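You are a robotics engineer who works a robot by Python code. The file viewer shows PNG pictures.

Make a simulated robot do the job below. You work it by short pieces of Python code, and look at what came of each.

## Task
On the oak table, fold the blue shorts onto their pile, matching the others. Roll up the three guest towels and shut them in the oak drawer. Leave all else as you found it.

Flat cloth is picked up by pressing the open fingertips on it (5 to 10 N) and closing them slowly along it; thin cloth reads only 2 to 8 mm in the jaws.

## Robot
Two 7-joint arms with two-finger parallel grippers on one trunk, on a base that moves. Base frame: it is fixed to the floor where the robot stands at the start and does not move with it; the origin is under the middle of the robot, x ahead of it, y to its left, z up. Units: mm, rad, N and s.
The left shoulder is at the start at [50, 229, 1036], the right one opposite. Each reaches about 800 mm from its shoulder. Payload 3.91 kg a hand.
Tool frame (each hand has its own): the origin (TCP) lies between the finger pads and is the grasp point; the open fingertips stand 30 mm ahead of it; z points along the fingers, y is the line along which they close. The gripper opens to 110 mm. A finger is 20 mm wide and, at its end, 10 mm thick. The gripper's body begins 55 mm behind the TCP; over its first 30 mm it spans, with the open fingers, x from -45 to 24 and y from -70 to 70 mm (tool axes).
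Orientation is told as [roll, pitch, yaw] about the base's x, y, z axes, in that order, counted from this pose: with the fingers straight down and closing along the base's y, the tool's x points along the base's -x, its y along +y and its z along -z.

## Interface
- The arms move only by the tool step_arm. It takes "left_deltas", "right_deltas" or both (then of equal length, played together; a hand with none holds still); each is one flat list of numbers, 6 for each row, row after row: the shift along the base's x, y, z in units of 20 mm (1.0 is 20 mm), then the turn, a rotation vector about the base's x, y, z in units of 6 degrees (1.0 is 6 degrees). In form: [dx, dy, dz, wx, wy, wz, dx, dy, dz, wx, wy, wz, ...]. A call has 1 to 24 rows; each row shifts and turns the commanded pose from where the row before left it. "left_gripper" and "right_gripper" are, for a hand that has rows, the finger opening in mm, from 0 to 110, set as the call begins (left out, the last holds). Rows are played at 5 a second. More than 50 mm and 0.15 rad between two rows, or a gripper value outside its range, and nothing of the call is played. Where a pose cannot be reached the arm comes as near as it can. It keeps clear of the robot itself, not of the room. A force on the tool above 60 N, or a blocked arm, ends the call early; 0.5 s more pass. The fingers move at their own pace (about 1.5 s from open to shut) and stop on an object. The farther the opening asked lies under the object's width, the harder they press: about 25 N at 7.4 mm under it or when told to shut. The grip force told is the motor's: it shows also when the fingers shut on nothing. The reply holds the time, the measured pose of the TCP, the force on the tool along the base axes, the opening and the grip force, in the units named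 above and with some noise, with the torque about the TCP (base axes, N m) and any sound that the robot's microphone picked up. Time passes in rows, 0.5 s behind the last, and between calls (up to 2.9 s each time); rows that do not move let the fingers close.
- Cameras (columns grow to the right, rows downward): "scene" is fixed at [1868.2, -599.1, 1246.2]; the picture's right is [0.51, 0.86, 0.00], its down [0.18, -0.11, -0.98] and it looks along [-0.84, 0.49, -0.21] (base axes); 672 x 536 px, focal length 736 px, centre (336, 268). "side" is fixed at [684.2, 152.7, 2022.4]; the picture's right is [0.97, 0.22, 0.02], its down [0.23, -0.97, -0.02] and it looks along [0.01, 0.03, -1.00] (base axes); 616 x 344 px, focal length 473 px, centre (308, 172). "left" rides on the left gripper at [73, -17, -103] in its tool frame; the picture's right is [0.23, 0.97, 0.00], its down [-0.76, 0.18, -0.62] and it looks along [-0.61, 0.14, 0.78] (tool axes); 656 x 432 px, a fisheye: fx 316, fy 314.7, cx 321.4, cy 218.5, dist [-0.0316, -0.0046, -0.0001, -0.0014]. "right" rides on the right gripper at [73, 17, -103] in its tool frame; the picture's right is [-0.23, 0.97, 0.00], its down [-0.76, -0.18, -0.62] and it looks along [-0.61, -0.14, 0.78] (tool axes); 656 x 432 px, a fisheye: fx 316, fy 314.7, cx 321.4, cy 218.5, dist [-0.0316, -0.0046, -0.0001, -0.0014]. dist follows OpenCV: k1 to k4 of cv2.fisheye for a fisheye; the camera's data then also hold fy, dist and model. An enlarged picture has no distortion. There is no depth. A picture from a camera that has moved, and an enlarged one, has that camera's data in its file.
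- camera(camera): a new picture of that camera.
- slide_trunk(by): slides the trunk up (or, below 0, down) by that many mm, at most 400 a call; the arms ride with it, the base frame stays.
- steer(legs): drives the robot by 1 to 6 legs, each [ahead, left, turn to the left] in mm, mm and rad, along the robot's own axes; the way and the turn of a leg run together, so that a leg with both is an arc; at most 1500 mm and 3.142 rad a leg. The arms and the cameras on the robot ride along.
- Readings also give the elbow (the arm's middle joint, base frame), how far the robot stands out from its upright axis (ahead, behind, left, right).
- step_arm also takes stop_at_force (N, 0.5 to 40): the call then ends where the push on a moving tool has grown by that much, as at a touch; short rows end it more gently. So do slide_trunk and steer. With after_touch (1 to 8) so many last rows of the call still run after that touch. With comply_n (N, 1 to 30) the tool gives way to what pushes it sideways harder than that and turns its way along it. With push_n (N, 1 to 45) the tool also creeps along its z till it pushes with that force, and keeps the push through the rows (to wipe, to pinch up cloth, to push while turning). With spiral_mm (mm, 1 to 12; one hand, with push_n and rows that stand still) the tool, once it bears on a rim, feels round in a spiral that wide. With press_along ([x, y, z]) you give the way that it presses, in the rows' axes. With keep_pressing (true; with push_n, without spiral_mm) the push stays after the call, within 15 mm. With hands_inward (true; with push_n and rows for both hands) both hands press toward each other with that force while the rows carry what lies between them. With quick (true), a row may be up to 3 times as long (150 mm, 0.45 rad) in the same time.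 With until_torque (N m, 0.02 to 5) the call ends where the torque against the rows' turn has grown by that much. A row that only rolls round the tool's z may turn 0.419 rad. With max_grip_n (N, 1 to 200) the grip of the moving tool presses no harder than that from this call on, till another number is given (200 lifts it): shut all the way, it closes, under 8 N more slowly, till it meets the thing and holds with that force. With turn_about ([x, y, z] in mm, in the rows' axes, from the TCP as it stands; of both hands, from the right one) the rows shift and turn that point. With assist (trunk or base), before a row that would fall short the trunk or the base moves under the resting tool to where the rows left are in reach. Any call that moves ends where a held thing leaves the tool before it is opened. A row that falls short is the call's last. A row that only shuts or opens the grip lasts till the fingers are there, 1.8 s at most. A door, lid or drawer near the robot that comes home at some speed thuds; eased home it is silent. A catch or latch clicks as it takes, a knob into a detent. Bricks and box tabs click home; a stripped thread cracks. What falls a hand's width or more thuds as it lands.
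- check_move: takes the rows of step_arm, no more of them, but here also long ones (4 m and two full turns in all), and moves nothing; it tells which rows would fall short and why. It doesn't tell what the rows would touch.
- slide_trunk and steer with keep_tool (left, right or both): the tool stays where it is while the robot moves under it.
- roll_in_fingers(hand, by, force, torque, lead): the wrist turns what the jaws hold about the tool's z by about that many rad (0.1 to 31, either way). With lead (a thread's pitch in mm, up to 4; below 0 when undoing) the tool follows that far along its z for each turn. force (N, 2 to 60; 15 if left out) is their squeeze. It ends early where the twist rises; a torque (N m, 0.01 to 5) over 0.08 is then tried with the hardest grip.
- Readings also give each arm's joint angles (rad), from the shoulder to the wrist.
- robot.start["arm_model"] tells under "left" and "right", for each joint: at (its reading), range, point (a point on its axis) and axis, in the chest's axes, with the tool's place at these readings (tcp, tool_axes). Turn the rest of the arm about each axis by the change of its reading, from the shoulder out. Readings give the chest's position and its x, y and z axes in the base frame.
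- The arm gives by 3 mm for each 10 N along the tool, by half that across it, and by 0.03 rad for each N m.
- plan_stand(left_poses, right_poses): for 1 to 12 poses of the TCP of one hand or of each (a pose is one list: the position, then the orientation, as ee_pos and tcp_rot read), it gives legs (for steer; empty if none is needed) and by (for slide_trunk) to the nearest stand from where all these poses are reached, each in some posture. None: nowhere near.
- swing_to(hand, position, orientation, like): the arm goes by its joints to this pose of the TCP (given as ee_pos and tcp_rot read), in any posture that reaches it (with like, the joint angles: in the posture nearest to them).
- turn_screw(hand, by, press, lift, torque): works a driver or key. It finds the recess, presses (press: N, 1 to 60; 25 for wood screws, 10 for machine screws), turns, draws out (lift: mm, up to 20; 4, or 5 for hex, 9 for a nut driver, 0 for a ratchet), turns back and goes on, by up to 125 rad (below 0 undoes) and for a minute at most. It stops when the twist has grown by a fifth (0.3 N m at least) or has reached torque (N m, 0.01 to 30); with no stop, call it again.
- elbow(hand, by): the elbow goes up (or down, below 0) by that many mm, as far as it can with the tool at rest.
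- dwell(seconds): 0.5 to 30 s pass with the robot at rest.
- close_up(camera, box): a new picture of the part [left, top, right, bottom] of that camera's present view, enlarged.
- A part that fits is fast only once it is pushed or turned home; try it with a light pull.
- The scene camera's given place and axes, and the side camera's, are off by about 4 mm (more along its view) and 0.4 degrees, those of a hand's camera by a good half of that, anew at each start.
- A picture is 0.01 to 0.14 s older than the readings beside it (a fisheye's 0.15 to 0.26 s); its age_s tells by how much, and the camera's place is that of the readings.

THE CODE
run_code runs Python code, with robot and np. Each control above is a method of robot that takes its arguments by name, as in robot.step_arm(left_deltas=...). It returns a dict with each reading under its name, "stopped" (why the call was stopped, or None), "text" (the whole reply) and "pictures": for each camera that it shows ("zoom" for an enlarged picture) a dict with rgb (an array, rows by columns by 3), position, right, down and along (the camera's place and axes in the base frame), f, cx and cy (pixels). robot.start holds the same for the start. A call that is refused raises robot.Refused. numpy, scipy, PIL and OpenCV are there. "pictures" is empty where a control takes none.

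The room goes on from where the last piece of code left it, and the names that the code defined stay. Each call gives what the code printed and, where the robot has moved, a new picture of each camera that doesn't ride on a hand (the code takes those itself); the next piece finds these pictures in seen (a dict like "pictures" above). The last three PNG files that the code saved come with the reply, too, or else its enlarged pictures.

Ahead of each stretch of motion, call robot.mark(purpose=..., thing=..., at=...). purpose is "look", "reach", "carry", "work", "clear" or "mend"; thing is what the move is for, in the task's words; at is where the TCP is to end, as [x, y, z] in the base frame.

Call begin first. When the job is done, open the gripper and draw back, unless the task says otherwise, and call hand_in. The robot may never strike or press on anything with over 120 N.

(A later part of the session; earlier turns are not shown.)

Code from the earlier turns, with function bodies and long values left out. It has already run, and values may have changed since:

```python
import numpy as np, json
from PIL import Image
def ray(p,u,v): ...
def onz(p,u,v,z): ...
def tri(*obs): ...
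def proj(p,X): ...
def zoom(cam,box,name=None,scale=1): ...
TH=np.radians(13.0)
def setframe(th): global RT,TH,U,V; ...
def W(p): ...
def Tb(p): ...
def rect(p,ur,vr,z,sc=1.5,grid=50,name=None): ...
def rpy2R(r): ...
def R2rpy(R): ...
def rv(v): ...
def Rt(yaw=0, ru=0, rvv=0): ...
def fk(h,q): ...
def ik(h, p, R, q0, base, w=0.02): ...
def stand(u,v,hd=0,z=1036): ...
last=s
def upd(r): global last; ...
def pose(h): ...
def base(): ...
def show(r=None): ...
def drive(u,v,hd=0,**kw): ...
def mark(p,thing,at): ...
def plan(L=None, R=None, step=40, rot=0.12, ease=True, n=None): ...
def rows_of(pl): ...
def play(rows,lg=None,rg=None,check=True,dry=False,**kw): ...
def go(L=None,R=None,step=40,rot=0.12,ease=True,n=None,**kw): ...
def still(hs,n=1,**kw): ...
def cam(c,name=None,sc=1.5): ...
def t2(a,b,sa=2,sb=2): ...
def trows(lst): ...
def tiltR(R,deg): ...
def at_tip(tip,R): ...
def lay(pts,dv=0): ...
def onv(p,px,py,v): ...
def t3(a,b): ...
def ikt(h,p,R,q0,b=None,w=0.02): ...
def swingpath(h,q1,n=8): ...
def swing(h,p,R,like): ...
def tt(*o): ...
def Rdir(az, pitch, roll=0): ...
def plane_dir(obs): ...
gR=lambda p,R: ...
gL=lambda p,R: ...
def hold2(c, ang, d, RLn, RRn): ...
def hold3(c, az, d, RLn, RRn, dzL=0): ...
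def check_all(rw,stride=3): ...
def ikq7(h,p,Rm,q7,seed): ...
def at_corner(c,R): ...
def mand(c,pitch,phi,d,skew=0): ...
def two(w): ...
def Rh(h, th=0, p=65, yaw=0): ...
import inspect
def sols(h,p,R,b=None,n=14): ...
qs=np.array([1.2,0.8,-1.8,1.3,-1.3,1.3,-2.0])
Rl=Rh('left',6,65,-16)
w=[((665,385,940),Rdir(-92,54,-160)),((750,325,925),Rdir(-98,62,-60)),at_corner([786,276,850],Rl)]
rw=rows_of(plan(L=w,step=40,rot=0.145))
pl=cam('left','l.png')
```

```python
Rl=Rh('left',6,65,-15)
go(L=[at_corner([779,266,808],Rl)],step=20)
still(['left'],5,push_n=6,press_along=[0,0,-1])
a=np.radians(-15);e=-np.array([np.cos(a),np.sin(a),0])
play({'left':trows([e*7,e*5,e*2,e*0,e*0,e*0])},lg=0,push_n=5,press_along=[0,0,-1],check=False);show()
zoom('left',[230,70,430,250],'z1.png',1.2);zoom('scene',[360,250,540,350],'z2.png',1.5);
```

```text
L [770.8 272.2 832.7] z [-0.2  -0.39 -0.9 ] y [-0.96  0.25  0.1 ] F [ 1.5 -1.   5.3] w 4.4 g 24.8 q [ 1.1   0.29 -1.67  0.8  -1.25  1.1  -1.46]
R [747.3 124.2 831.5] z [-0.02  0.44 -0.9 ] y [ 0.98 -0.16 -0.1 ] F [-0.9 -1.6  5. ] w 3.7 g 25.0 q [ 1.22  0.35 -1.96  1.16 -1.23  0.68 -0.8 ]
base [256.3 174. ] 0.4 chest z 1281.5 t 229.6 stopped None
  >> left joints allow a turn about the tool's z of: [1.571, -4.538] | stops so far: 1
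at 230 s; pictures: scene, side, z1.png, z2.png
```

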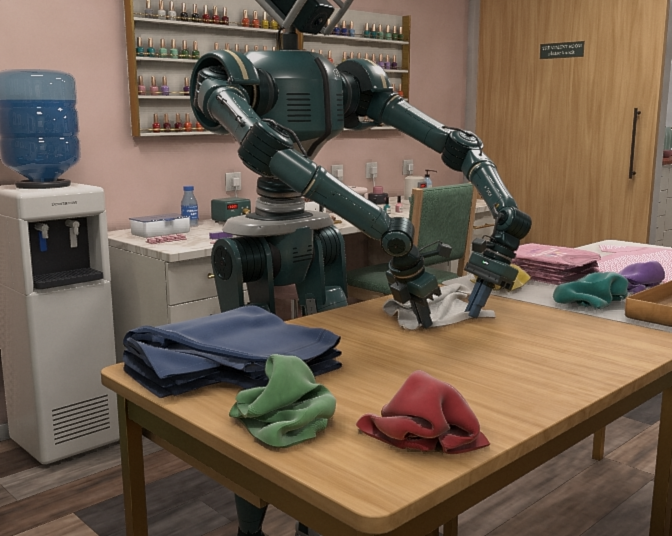

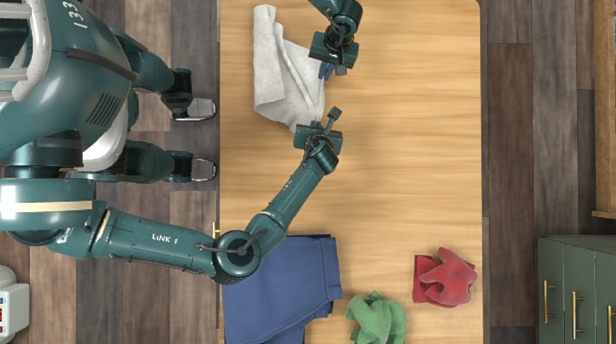

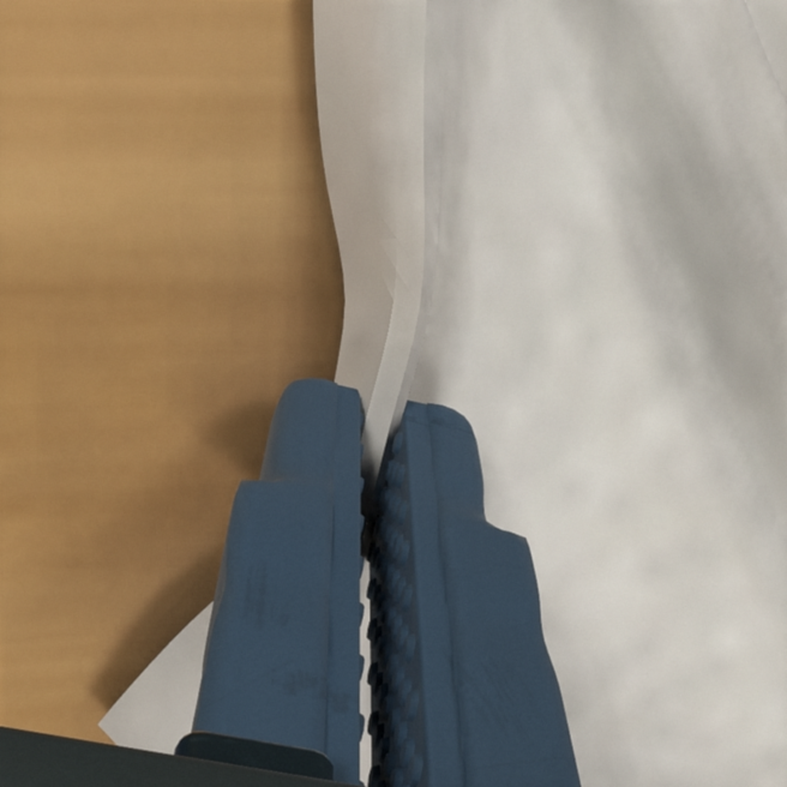

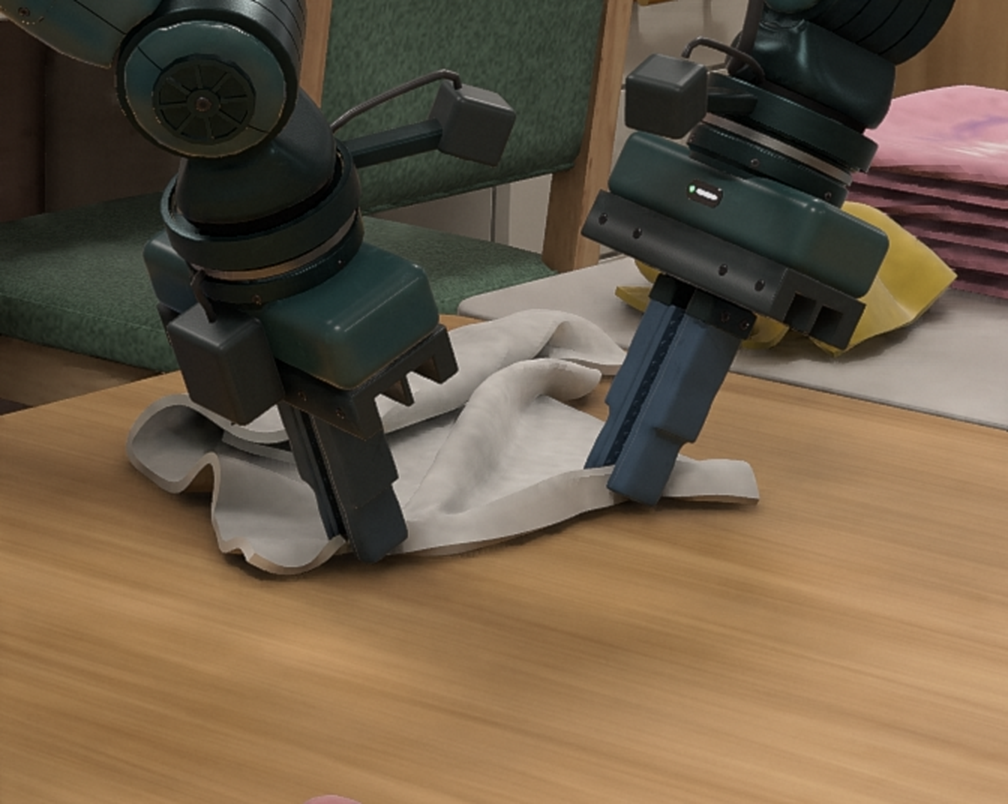

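```python
print(last['stands out'],last['trunk travel left (down, up)'])
def corner(h):
    p,R=pose(h);return p+(RT.T@R)@np.array([-10,0,30])
cl,cr=corner('left'),corner('right');print(cl,cr,np.linalg.norm(cl-cr))
def bpose(u,v,cz): 
    t=W([u,v,0]);return (t[0],t[1],TH,cz)
for bu,cz in((256,1281),(256,1200),(256,1130),(278,1200),(278,1130)):
    b=bpose(bu,174,cz);s=''
    for u,th in((790,20),(810,20),(830,20),(830,10),(850,10),(760,-30),(700,-30)):
        P,Rm=at_corner([u,174-70,800 if th>0 else 825],Rh('right',th,65))
        q,e1,e2,el=ikt('right',P,Rm,qs,b,w=0.01);s+=' | %d/%d q4=%.2f q5=%.1f e=%.0f'%(u,th,q[3],q[4],e1)
    print(bu,cz,s)
for u in(505,520,545):
  for p in(65,45,30):
    for th in(0,-20):
        P,Rm=at_corner([u,174-71,1165],Rh('right',th,p));q,e1,e2,el=ikt('right',P,Rm,np.array(last['right_joint angles']),None,w=0.01);print(u,p,th,q.round(2),e1,el)
```

```text
[600.0, 300.0, 360.0, 390.0] [-501.0, 2.0]
[766.82 269.36 801.46] [744.69 128.37 800.27] 142.72592522519082
256 1281  | 790/20 q4=0.13 q5=-1.1 e=10 | 810/20 q4=0.13 q5=-1.1 e=19 | 830/20 q4=0.13 q5=-1.0 e=29 | 830/10 q4=0.13 q5=-1.1 e=10 | 850/10 q4=0.13 q5=-1.1 e=21 | 760/-30 q4=1.59 q5=-2.5 e=0 | 700/-30 q4=1.80 q5=-2.7 e=0
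256 1200  | 790/20 q4=0.57 q5=-1.1 e=0 | 810/20 q4=0.14 q5=-1.1 e=2 | 830/20 q4=0.13 q5=-1.1 e=12 | 830/10 q4=0.54 q5=-1.1 e=0 | 850/10 q4=0.13 q5=-1.1 e=3 | 760/-30 q4=1.80 q5=-2.4 e=0 | 700/-30 q4=2.01 q5=-2.6 e=0
256 1130  | 790/20 q4=0.82 q5=-1.0 e=0 | 810/20 q4=0.60 q5=-1.0 e=0 | 830/20 q4=0.14 q5=-1.1 e=2 | 830/10 q4=0.78 q5=-1.1 e=0 | 850/10 q4=0.54 q5=-1.1 e=0 | 760/-30 q4=1.92 q5=-2.3 e=0 | 700/-30 q4=2.14 q5=-2.4 e=0
278 1200  | 790/20 q4=0.81 q5=-1.1 e=0 | 810/20 q4=0.60 q5=-1.1 e=0 | 830/20 q4=0.14 q5=-1.1 e=1 | 830/10 q4=0.79 q5=-1.1 e=0 | 850/10 q4=0.57 q5=-1.1 e=0 | 760/-30 q4=1.88 q5=-2.5 e=0 | 700/-30 q4=2.08 q5=-2.6 e=0
278 1130  | 790/20 q4=1.00 q5=-1.0 e=0 | 810/20 q4=0.84 q5=-1.0 e=0 | 830/20 q4=0.62 q5=-1.0 e=0 | 830/10 q4=0.97 q5=-1.1 e=0 | 850/10 q4=0.80 q5=-1.1 e=0 | 760/-30 q4=2.00 q5=-2.3 e=0 | 700/-30 q4=2.22 q5=-2.5 e=0
505 65 0 [ 2.04  0.89 -1.62  2.51 -1.16  1.09  0.04] 0.0 [ 498. -281. 1375.]
505 65 -20 [ 1.97  0.75 -1.45  2.51 -1.36  1.25  0.17] 32.5 [ 530. -250. 1377.]
505 45 0 [ 1.69  1.17 -1.46  2.51 -1.11  0.92 -0.31] 12.9 [ 448. -331. 1300.]
505 45 -20 [ 1.58  1.15 -1.31  2.51 -1.26  0.96 -0.43] 42.4 [ 455. -328. 1288.]
505 30 0 [ 1.45  1.35 -1.44  2.51 -0.91  0.72 -0.75] 14.8 [ 396. -352. 1274.]
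505 30 -20 [ 1.28  1.38 -1.3   2.51 -0.96  0.66 -1.07] 35.8 [ 385. -355. 1265.]
520 65 0 [ 2.02  0.89 -1.64  2.46 -1.17  1.1  -0.01] 0.0 [ 500. -281. 1373.]
520 65 -20 [ 1.96  0.79 -1.48  2.51 -1.4   1.22  0.13] 26.2 [ 524. -259. 1372.]
520 45 0 [ 1.74  1.18 -1.53  2.51 -1.14  0.88 -0.31] 5.1 [ 445. -332. 1306.]
520 45 -20 [ 1.6   1.16 -1.36  2.51 -1.29  0.92 -0.43] 34.7 [ 451. -330. 1290.]
520 30 0 [ 1.52  1.35 -1.51  2.51 -0.94  0.68 -0.72] 6.8 [ 398. -352. 1278.]
520 30 -20 [ 1.34  1.38 -1.36  2.51 -1.01  0.63 -1.02] 27.9 [ 388. -354. 1267.]
545 65 0 [ 2.    0.88 -1.66  2.38 -1.17  1.11 -0.08] 0.0 [ 504. -279. 1370.]
545 65 -20 [ 1.96  0.84 -1.53  2.51 -1.48  1.18  0.09] 15.3 [ 515. -271. 1366.]
545 45 0 [ 1.77  1.16 -1.58  2.46 -1.14  0.86 -0.34] 0.0 [ 449. -330. 1310.]
545 45 -20 [ 1.65  1.18 -1.44  2.51 -1.37  0.86 -0.41] 21.9 [ 447. -332. 1295.]
545 30 0 [ 1.58  1.32 -1.57  2.47 -0.96  0.66 -0.72] 0.0 [ 406. -349. 1282.]
545 30 -20 [ 1.44  1.36 -1.46  2.51 -1.1   0.58 -0.93] 14.9 [ 393. -353. 1273.]
at 230 s; pictures: none, as the robot has not moved
```

```python
def pair(c,th,d=143,p=65,yaw=0):
    a=np.radians(yaw);e=np.array([-np.sin(a),np.cos(a),0])*d/2
    return at_corner(np.array(c)+e,Rh('left',th,p,yaw)),at_corner(np.array(c)-e,Rh('right',th,p,yaw))
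w=[pair((752,198,860),4,yaw=-8),pair((690,190,1020),2,yaw=-3),pair((590,180,1140),0),pair((528,176,1168),2)]
rw=rows_of(plan(**two(w),step=28));print(len(rw['left']),check_all(rw))
mark('mend','white guest towel',w[-1][1][0])
play(rw);show()
zoom('scene',[260,130,520,340],'z2.png',1.5);
```

```text
18 (1, 'every row is in reach')
L [ 527.4  251.8 1196.8] z [-0.03 -0.42 -0.91] y [-1.    0.    0.04] F [ 0.5  0.4 -0.2] w 4.1 g 24.6 q [ 1.84  0.88 -1.47  2.42 -1.18  1.21 -0.01]
R [ 527.8   99.7 1197.2] z [-0.03  0.42 -0.91] y [ 1.    0.   -0.03] F [-1.3 -1.6 -0.7] w 3.7 g 24.7 q [ 2.13  0.87 -1.77  2.42 -1.08  1.03 -0.09]
base [256.3 174. ] 0.4 chest z 1281.9 t 233.6 stopped None
  >> left joints allow a turn about the tool's z of: [3.142, -3.84] | right joints allow a turn about the tool's z of: [3.84, -2.967] | stops so far: 1
at 234 s; pictures: scene, side, z2.png
```

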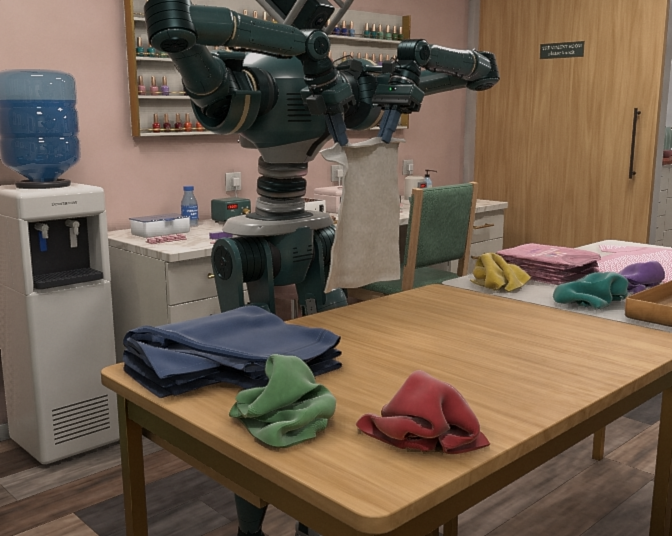

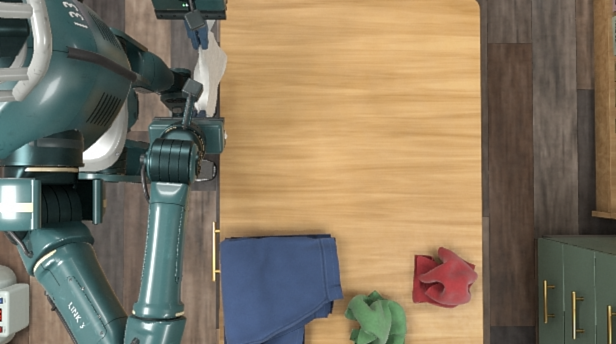

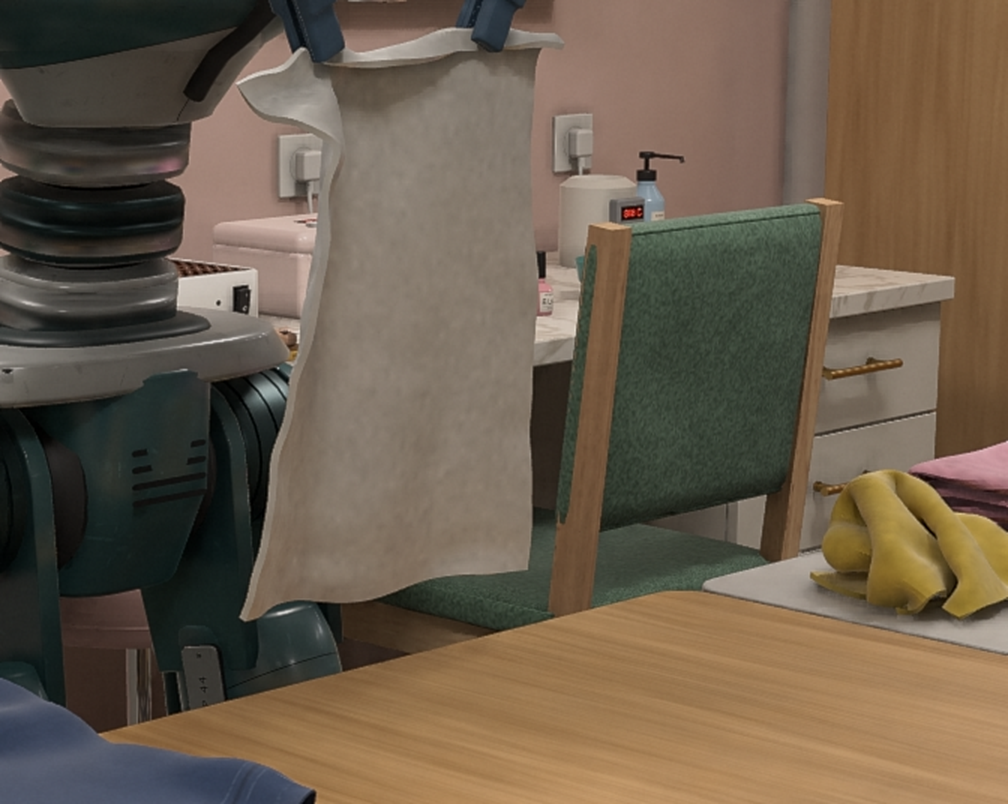

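```python
zs=zoom('scene',[280,120,480,320],'z2.png',1.5);zd=zoom('side',[150,0,290,140],'z1.png',1.5);print(zs['rgb'].shape,zd['rgb'].shape)
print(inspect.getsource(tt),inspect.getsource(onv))
```

```text
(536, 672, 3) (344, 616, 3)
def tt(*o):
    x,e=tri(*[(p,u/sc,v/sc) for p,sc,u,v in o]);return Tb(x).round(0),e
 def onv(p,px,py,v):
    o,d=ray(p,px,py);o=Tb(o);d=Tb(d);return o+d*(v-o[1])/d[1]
at 237 s; pictures: z2.png, z1.png
```

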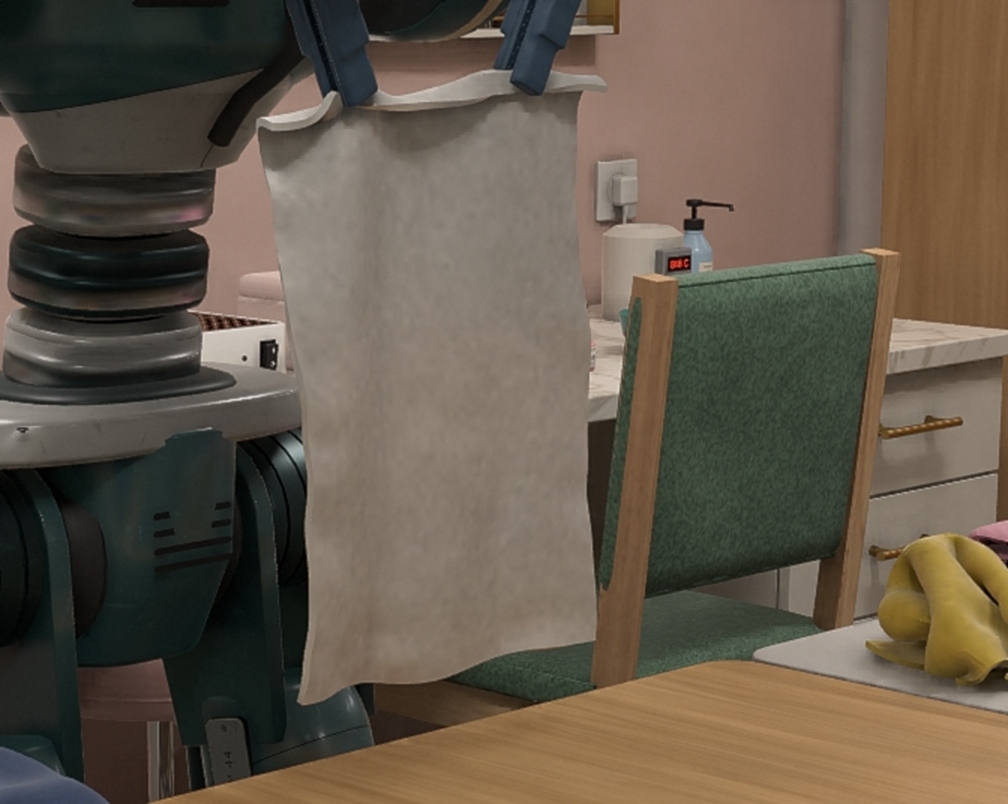

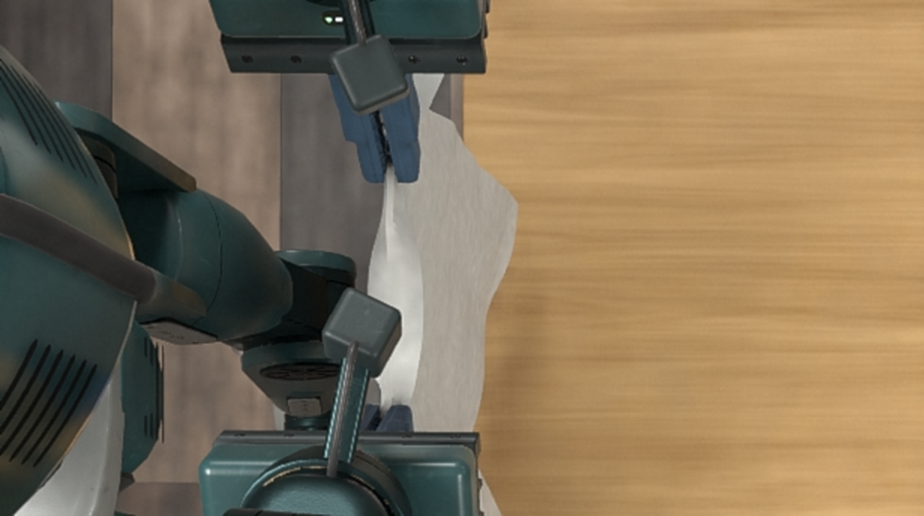

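```python
print(tt((zs,1.5,597,640),(zd,1.5,517,205)))
w=[pair((534,176,1143),1),pair((640,176,1030),-2),pair((760,176,905),-10),pair((835,176,830),-18),pair((860,176,812),-20)]
rw=rows_of(plan(**two(w),step=24));print(len(rw['left']),check_all(rw))
mark('mend','white guest towel',w[-1][1][0])
play(rw);show()
zoom('scene',[340,250,560,370],'z2.png',1.5);ps=cam('side');rect(ps,(470,950),(0,360),801,2,50,'rr.png');
```

```text
(array([537., 311., 840.]), [4.0, 4.0])
22 (1, 'every row is in reach')
L [849.2 251.7 841. ] z [ 0.31 -0.42 -0.85] y [-0.94 -0.01 -0.34] F [ 0.1  0.7 -0.3] w 4.1 g 25.3 q [ 1.1   0.32 -1.68  0.93 -1.55  0.58 -1.13]
R [849.3 102.3 840.7] z [ 0.3   0.42 -0.85] y [0.94 0.   0.34] F [-0.2 -1.2 -0.5] w 3.7 g 25.1 q [ 1.18  0.31 -1.87  0.93 -1.38  0.5  -1.14]
base [256.2 174.1] 0.4 chest z 1282.5 t 243.2 stopped None
  >> left joints allow a turn about the tool's z of: [1.745, -4.189] | right joints allow a turn about the tool's z of: [4.712, -1.745] | stops so far: 1
at 243 s; pictures: scene, side, z2.png, rr.png
```

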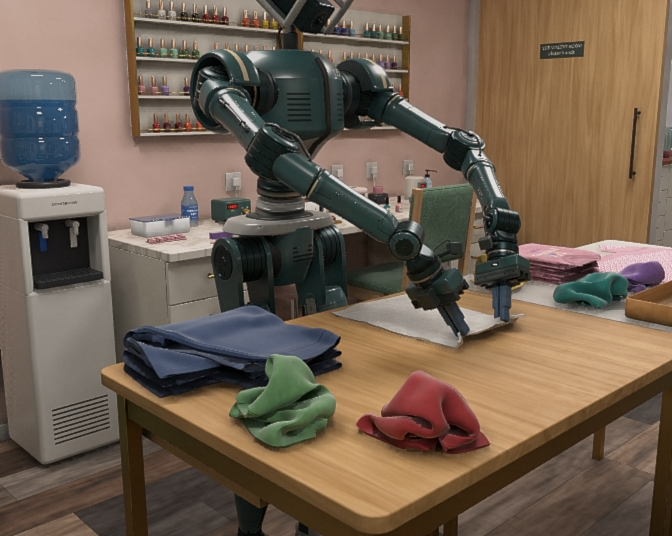

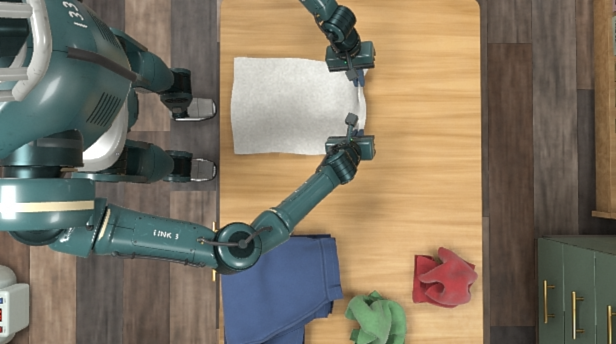

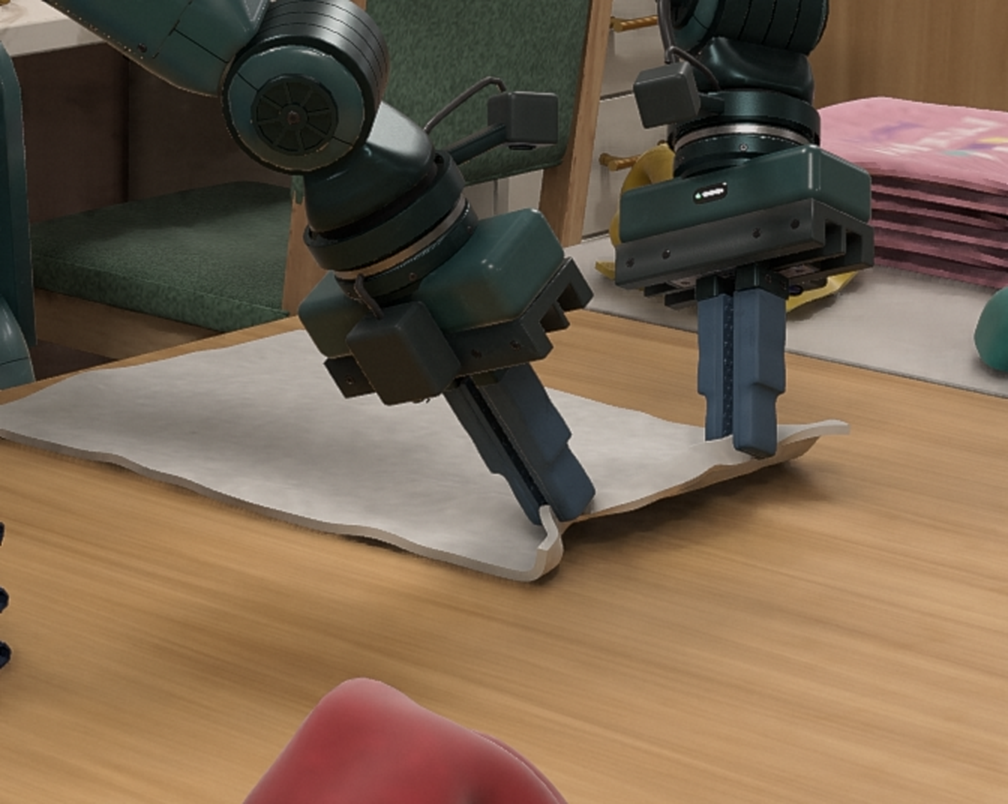

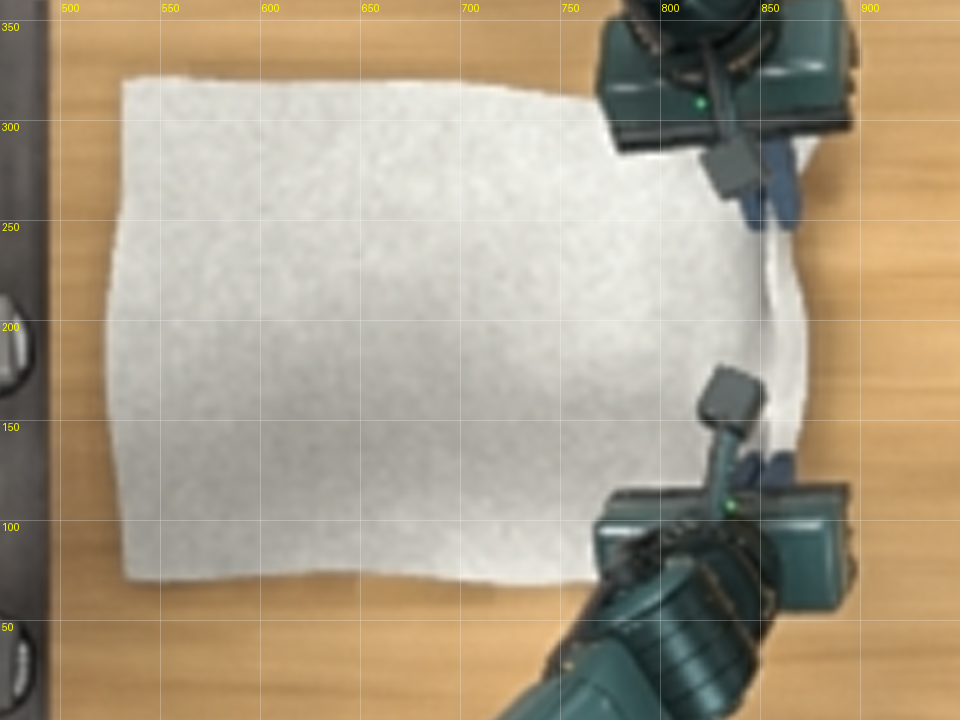

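```python
w=[pair((853,176,827),-24),pair((829,176,832),-30),pair((806,176,823),-35),pair((797,176,813),-35)]
mark('work','white guest towel',w[-1][1][0])
go(**two(w),step=12,rot=0.08);show()
zoom('scene',[340,250,560,370],'z1.png',1.5)
w=[pair((792,176,817),-33),pair((778,176,816),-26),pair((768,176,820),-20),pair((775,176,850),-10)]
go(**two(w),step=8,rot=0.08,lg=18,rg=18);show()
zoom('scene',[340,250,560,370],'z2.png',1.5);ps=cam('side');rect(ps,(470,950),(0,360),805,2,50,'rr.png');
```

```text
L [779.3 250.4 839.4] z [ 0.52 -0.42 -0.74] y [-0.82 -0.   -0.57] F [0.2 0.6 0. ] w 4.1 g 25.1 q [ 0.98  0.55 -1.7   1.44 -2.62  0.46 -0.25]
R [779.4 100.7 839.3] z [ 0.52  0.43 -0.74] y [ 0.82 -0.    0.57] F [ 0.7 -1.2 -0.8] w 3.7 g 24.5 q [ 1.05  0.54 -1.81  1.45 -2.69  0.43 -0.08]
base [256.2 174.1] 0.4 chest z 1280.5 t 245.4 stopped None
  >> left joints allow a turn about the tool's z of: [3.316, -4.189] | right joints allow a turn about the tool's z of: [4.538, -3.316] | stops so far: 1
L [769.7 252.  881. ] z [ 0.16 -0.42 -0.89] y [-0.98  0.   -0.18] F [-0.2  0.  -0.2] w 18.2 g 0.1 q [ 1.25  0.51 -1.85  1.38 -1.6   0.66 -0.77]
R [769.9 100.8 880.7] z [ 0.16  0.42 -0.89] y [ 0.98 -0.    0.17] F [-1.  -1.2 -0.8] w 18.6 g 0.2 q [ 1.38  0.47 -2.06  1.39 -1.46  0.53 -0.76]
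base [256.2 174.1] 0.4 chest z 1281.9 t 247.6 stopped None
  >> left joints allow a turn about the tool's z of: [2.094, -3.665] | right joints allow a turn about the tool's z of: [4.189, -2.269] | stops so far: 1
at 248 s; pictures: scene, side, z1.png, z2.png, rr.png
```

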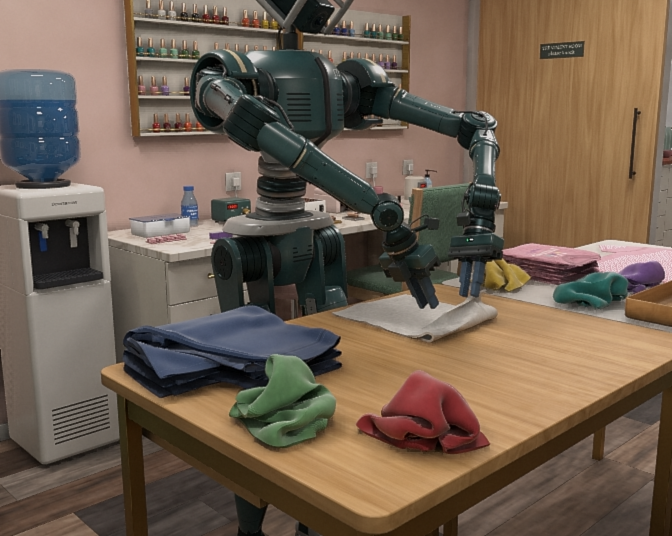

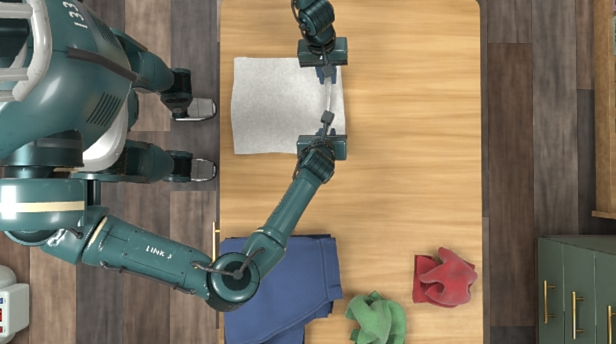

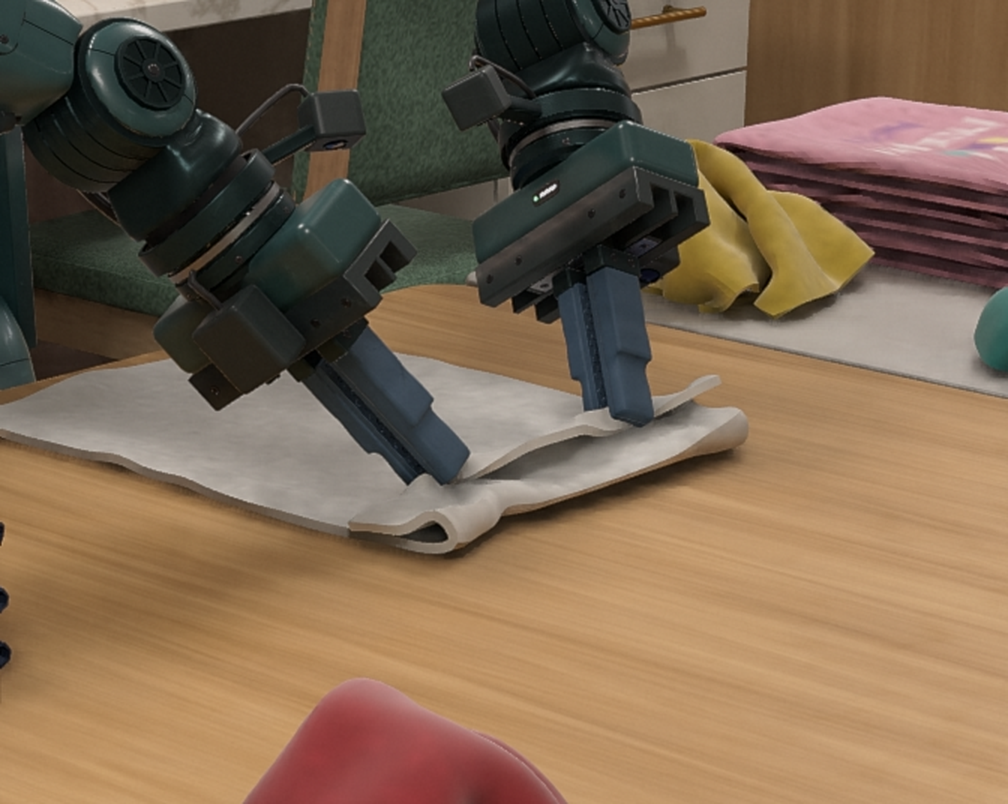

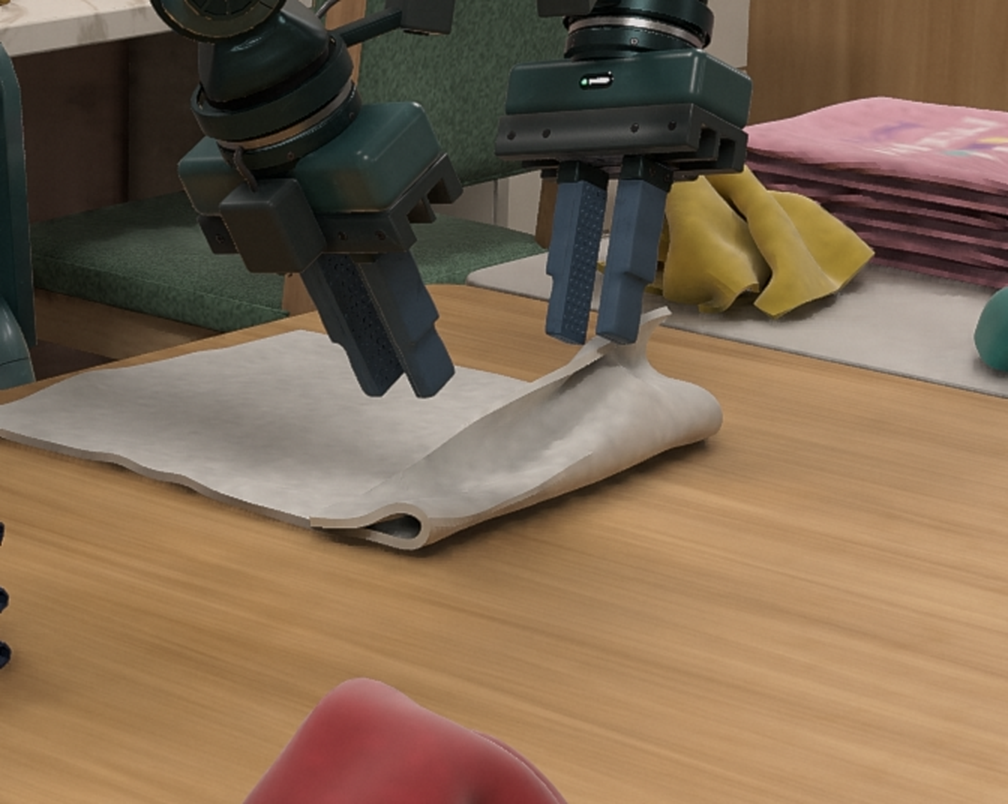

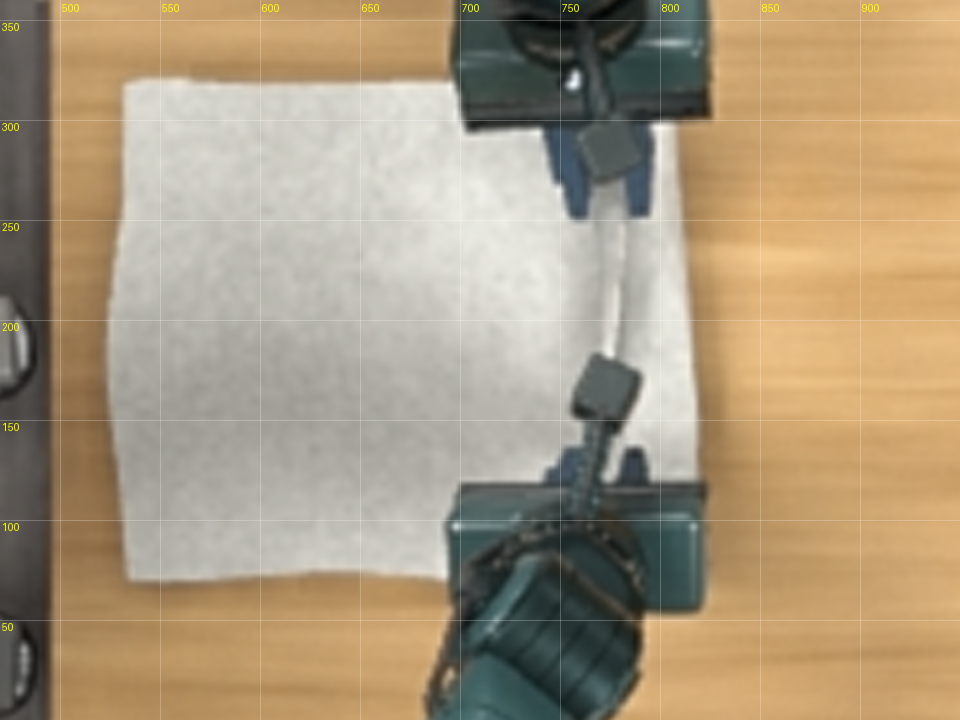

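```python
zoom('left',[230,70,430,250],'z1.png',1.2);zoom('scene',[430,275,520,335],'z2.png',1.5);pr=cam('right','r.png')
```

```text
at 248 s; pictures: z1.png, z2.png, r.png
```

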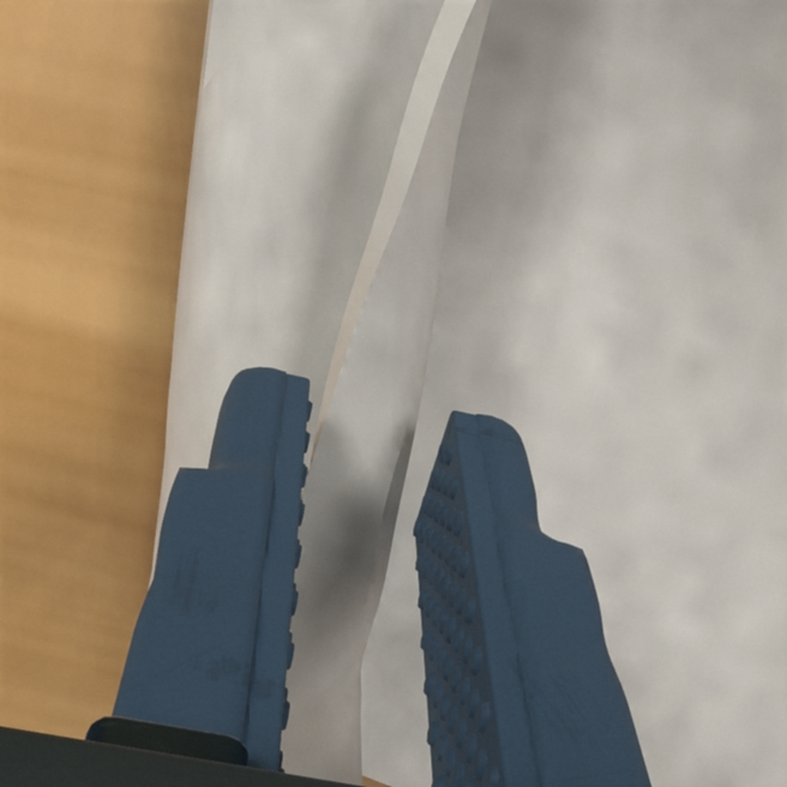

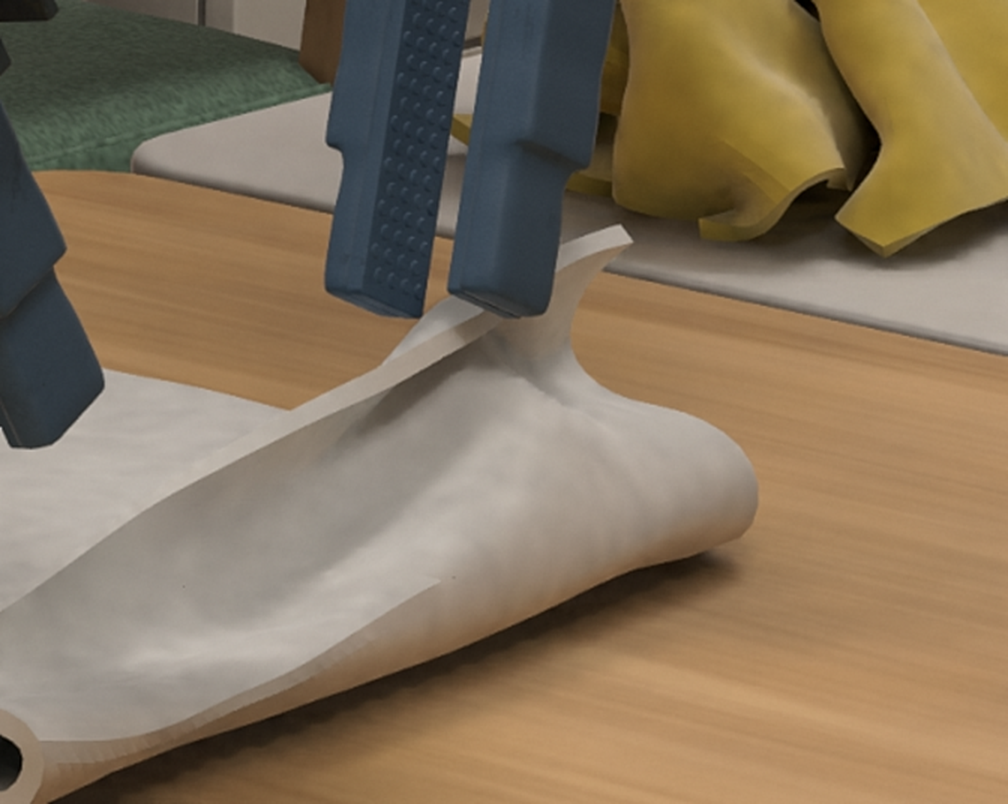

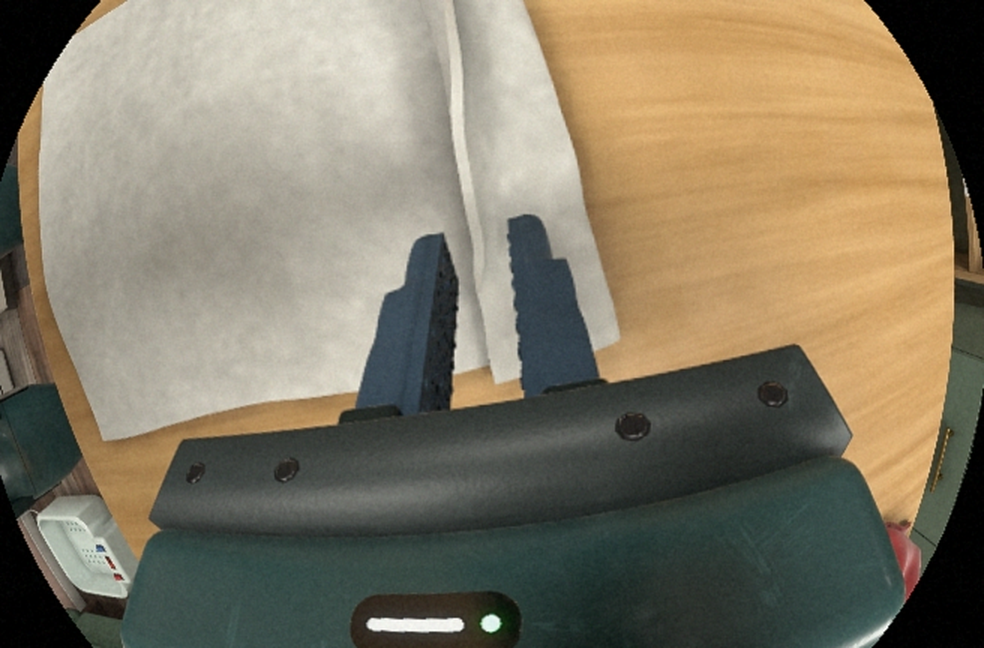

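```python
w=[pair((762,176,838),-6)[0],pair((750,176,830),0)[0]]
mark('clear','white guest towel',w[-1][0])
go(L=w,step=9,rot=0.08,lg=48);show()
zoom('left',[200,70,460,280],'z1.png',1.2);zoom('scene',[400,265,520,345],'z2.png',1.5);
```

```text
L [750.1 250.6 861.6] z [-0.   -0.42 -0.91] y [-1. -0.  0.] F [0.4 0.3 0. ] w 48.3 g 0.1 q [ 1.2   0.47 -1.8   1.28 -1.42  0.79 -0.9 ]
R [769.5 100.9 880.5] z [ 0.16  0.42 -0.89] y [0.98 0.   0.17] F [-0.7 -1.4 -0.8] w 18.6 g 0.2 q [ 1.38  0.47 -2.06  1.39 -1.46  0.53 -0.76]
base [256.2 174.1] 0.4 chest z 1281.9 t 248.9 stopped None
  >> left joints allow a turn about the tool's z of: [2.094, -4.363] | stops so far: 1
at 249 s; pictures: scene, side, z1.png, z2.png
```

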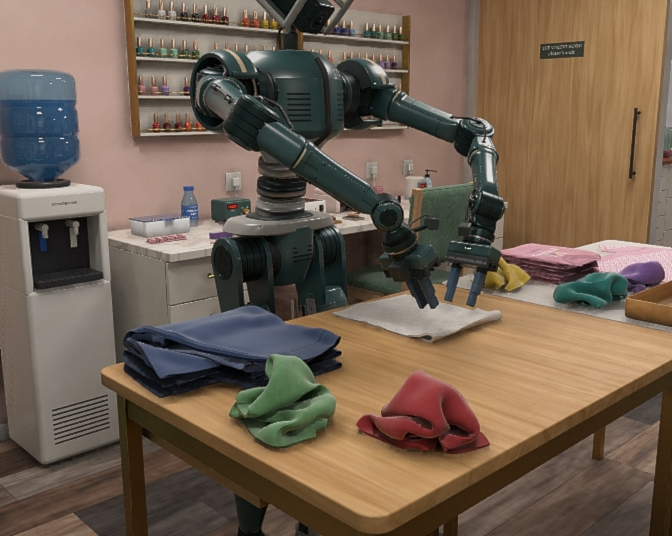

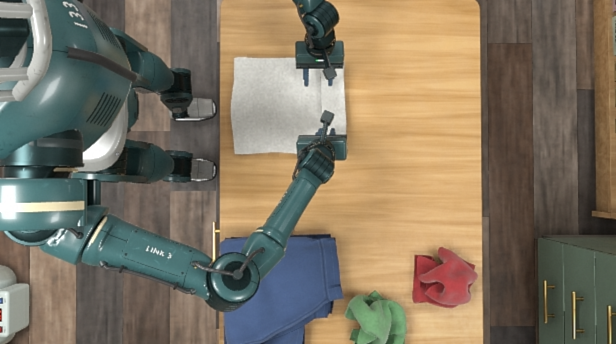

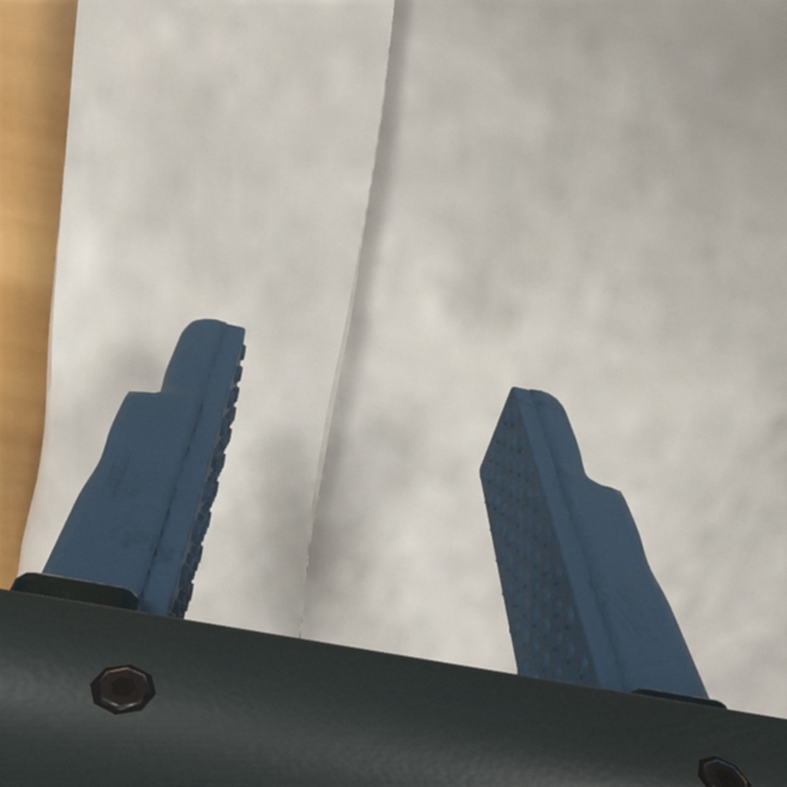

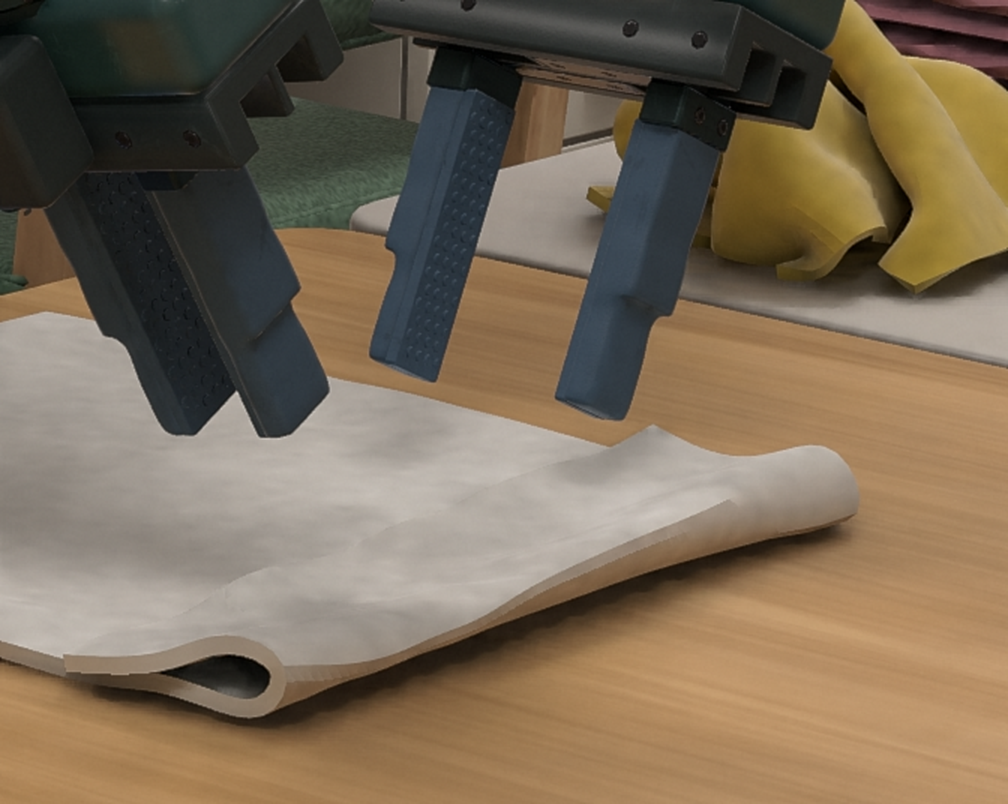

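```python
def both_rect(ur,z,name='rr.png',vl=(150,340),vr=(30,220),sc=2.5):
    global pl,pr
    pl=cam('left');pr=cam('right')
    a=rect(pl,ur,vl,z,sc,20);b=rect(pr,ur,vr,z,sc,20)
    I=Image.new('RGB',(a.width+b.width+10,max(a.height,b.height)));I.paste(a,(0,0));I.paste(b,(a.width+10,0));I.save(name)
both_rect((700,880),806)
zd=zoom('side',[270,40,410,170]);rect(zd,(700,880),(40,340),806,3,20,'z1.png');
```

```text
at 249 s; pictures: rr.png, z1.png
```

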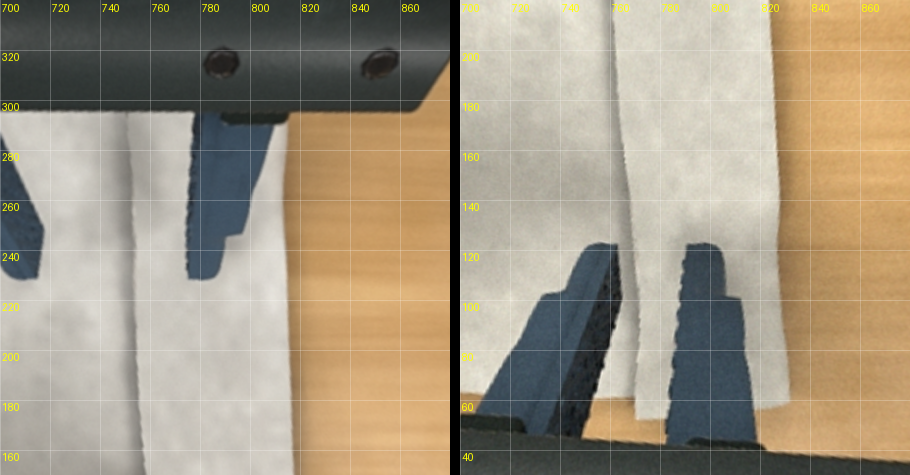

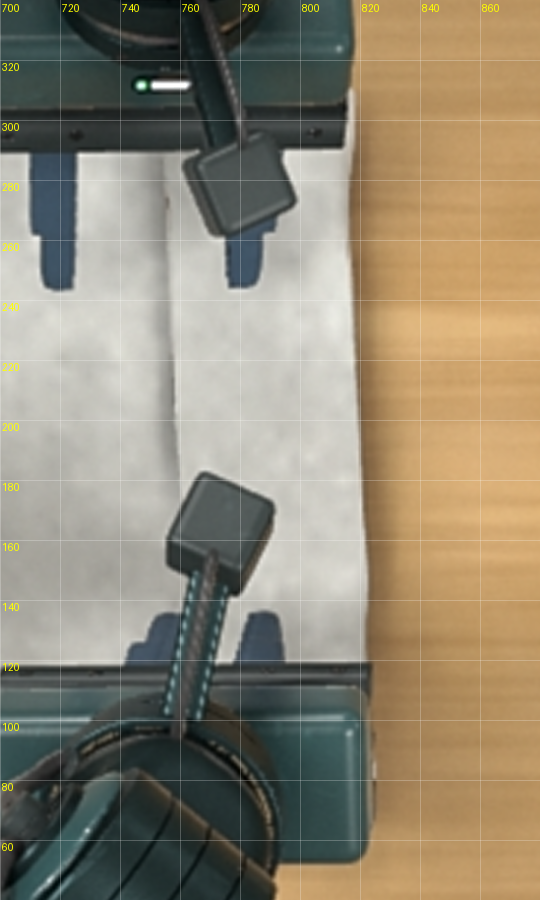

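```python
def HP(uL,uR,z,th,vc=187,d=130,p=65,zl=1.5):
    return at_corner([uL,vc+d/2,z+zl],Rh('left',th,p)),at_corner([uR,vc-d/2,z],Rh('right',th,p))
w=[HP(754,770,822,-7),HP(755,769,809,-7)]
mark('mend','white guest towel',w[-1][1][0])
go(**two(w),step=12,rot=0.08,lg=20,rg=20)
B=['left','right']
still(B,4,push_n=3,press_along=[0,0,-1]);show()
r=trows([[9,0,1],[9,0,1],[0,0,0]])
play({'left':r,'right':r},lg=56,rg=56,push_n=3,press_along=[0,0,-1],check=False);show()
both_rect((700,880),806);zoom('scene',[400,265,520,345],'z2.png',1.5);
```

```text
L [751.4 256.2 836.7] z [ 0.11 -0.42 -0.9 ] y [-0.99  0.01 -0.12] F [0.3 0.7 0.8] w 20.2 g 0.2 q [ 1.16  0.48 -1.84  1.3  -1.56  0.64 -0.86]
R [764.9 118.9 835. ] z [ 0.11  0.42 -0.9 ] y [0.99 0.   0.12] F [-0.5 -1.7  0.2] w 18.6 g 0.1 q [ 1.26  0.37 -2.02  1.22 -1.4   0.54 -0.85]
base [256.2 174.1] 0.4 chest z 1282.0 t 251.5 stopped None
  >> left joints allow a turn about the tool's z of: [2.094, -3.84] | right joints allow a turn about the tool's z of: [4.363, -2.094] | stops so far: 1
L [769.1 256.  838.2] z [ 0.11 -0.42 -0.9 ] y [-0.99 -0.   -0.12] F [-0.1  0.5  0.7] w 56.1 g 0.3 q [ 1.15  0.44 -1.81  1.21 -1.5   0.67 -0.93]
R [782.9 118.2 834.9] z [ 0.11  0.42 -0.9 ] y [0.99 0.   0.12] F [-1.6 -1.2  2.3] w 55.7 g 0.5 q [ 1.23  0.34 -1.96  1.11 -1.32  0.6  -0.98]
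base [256.2 174.1] 0.4 chest z 1282.1 t 252.5 stopped None
  >> left joints allow a turn about the tool's z of: [1.92, -4.014] | right joints allow a turn about the tool's z of: [4.363, -1.92] | stops so far: 1
at 253 s; pictures: scene, side, rr.png, z2.png
```

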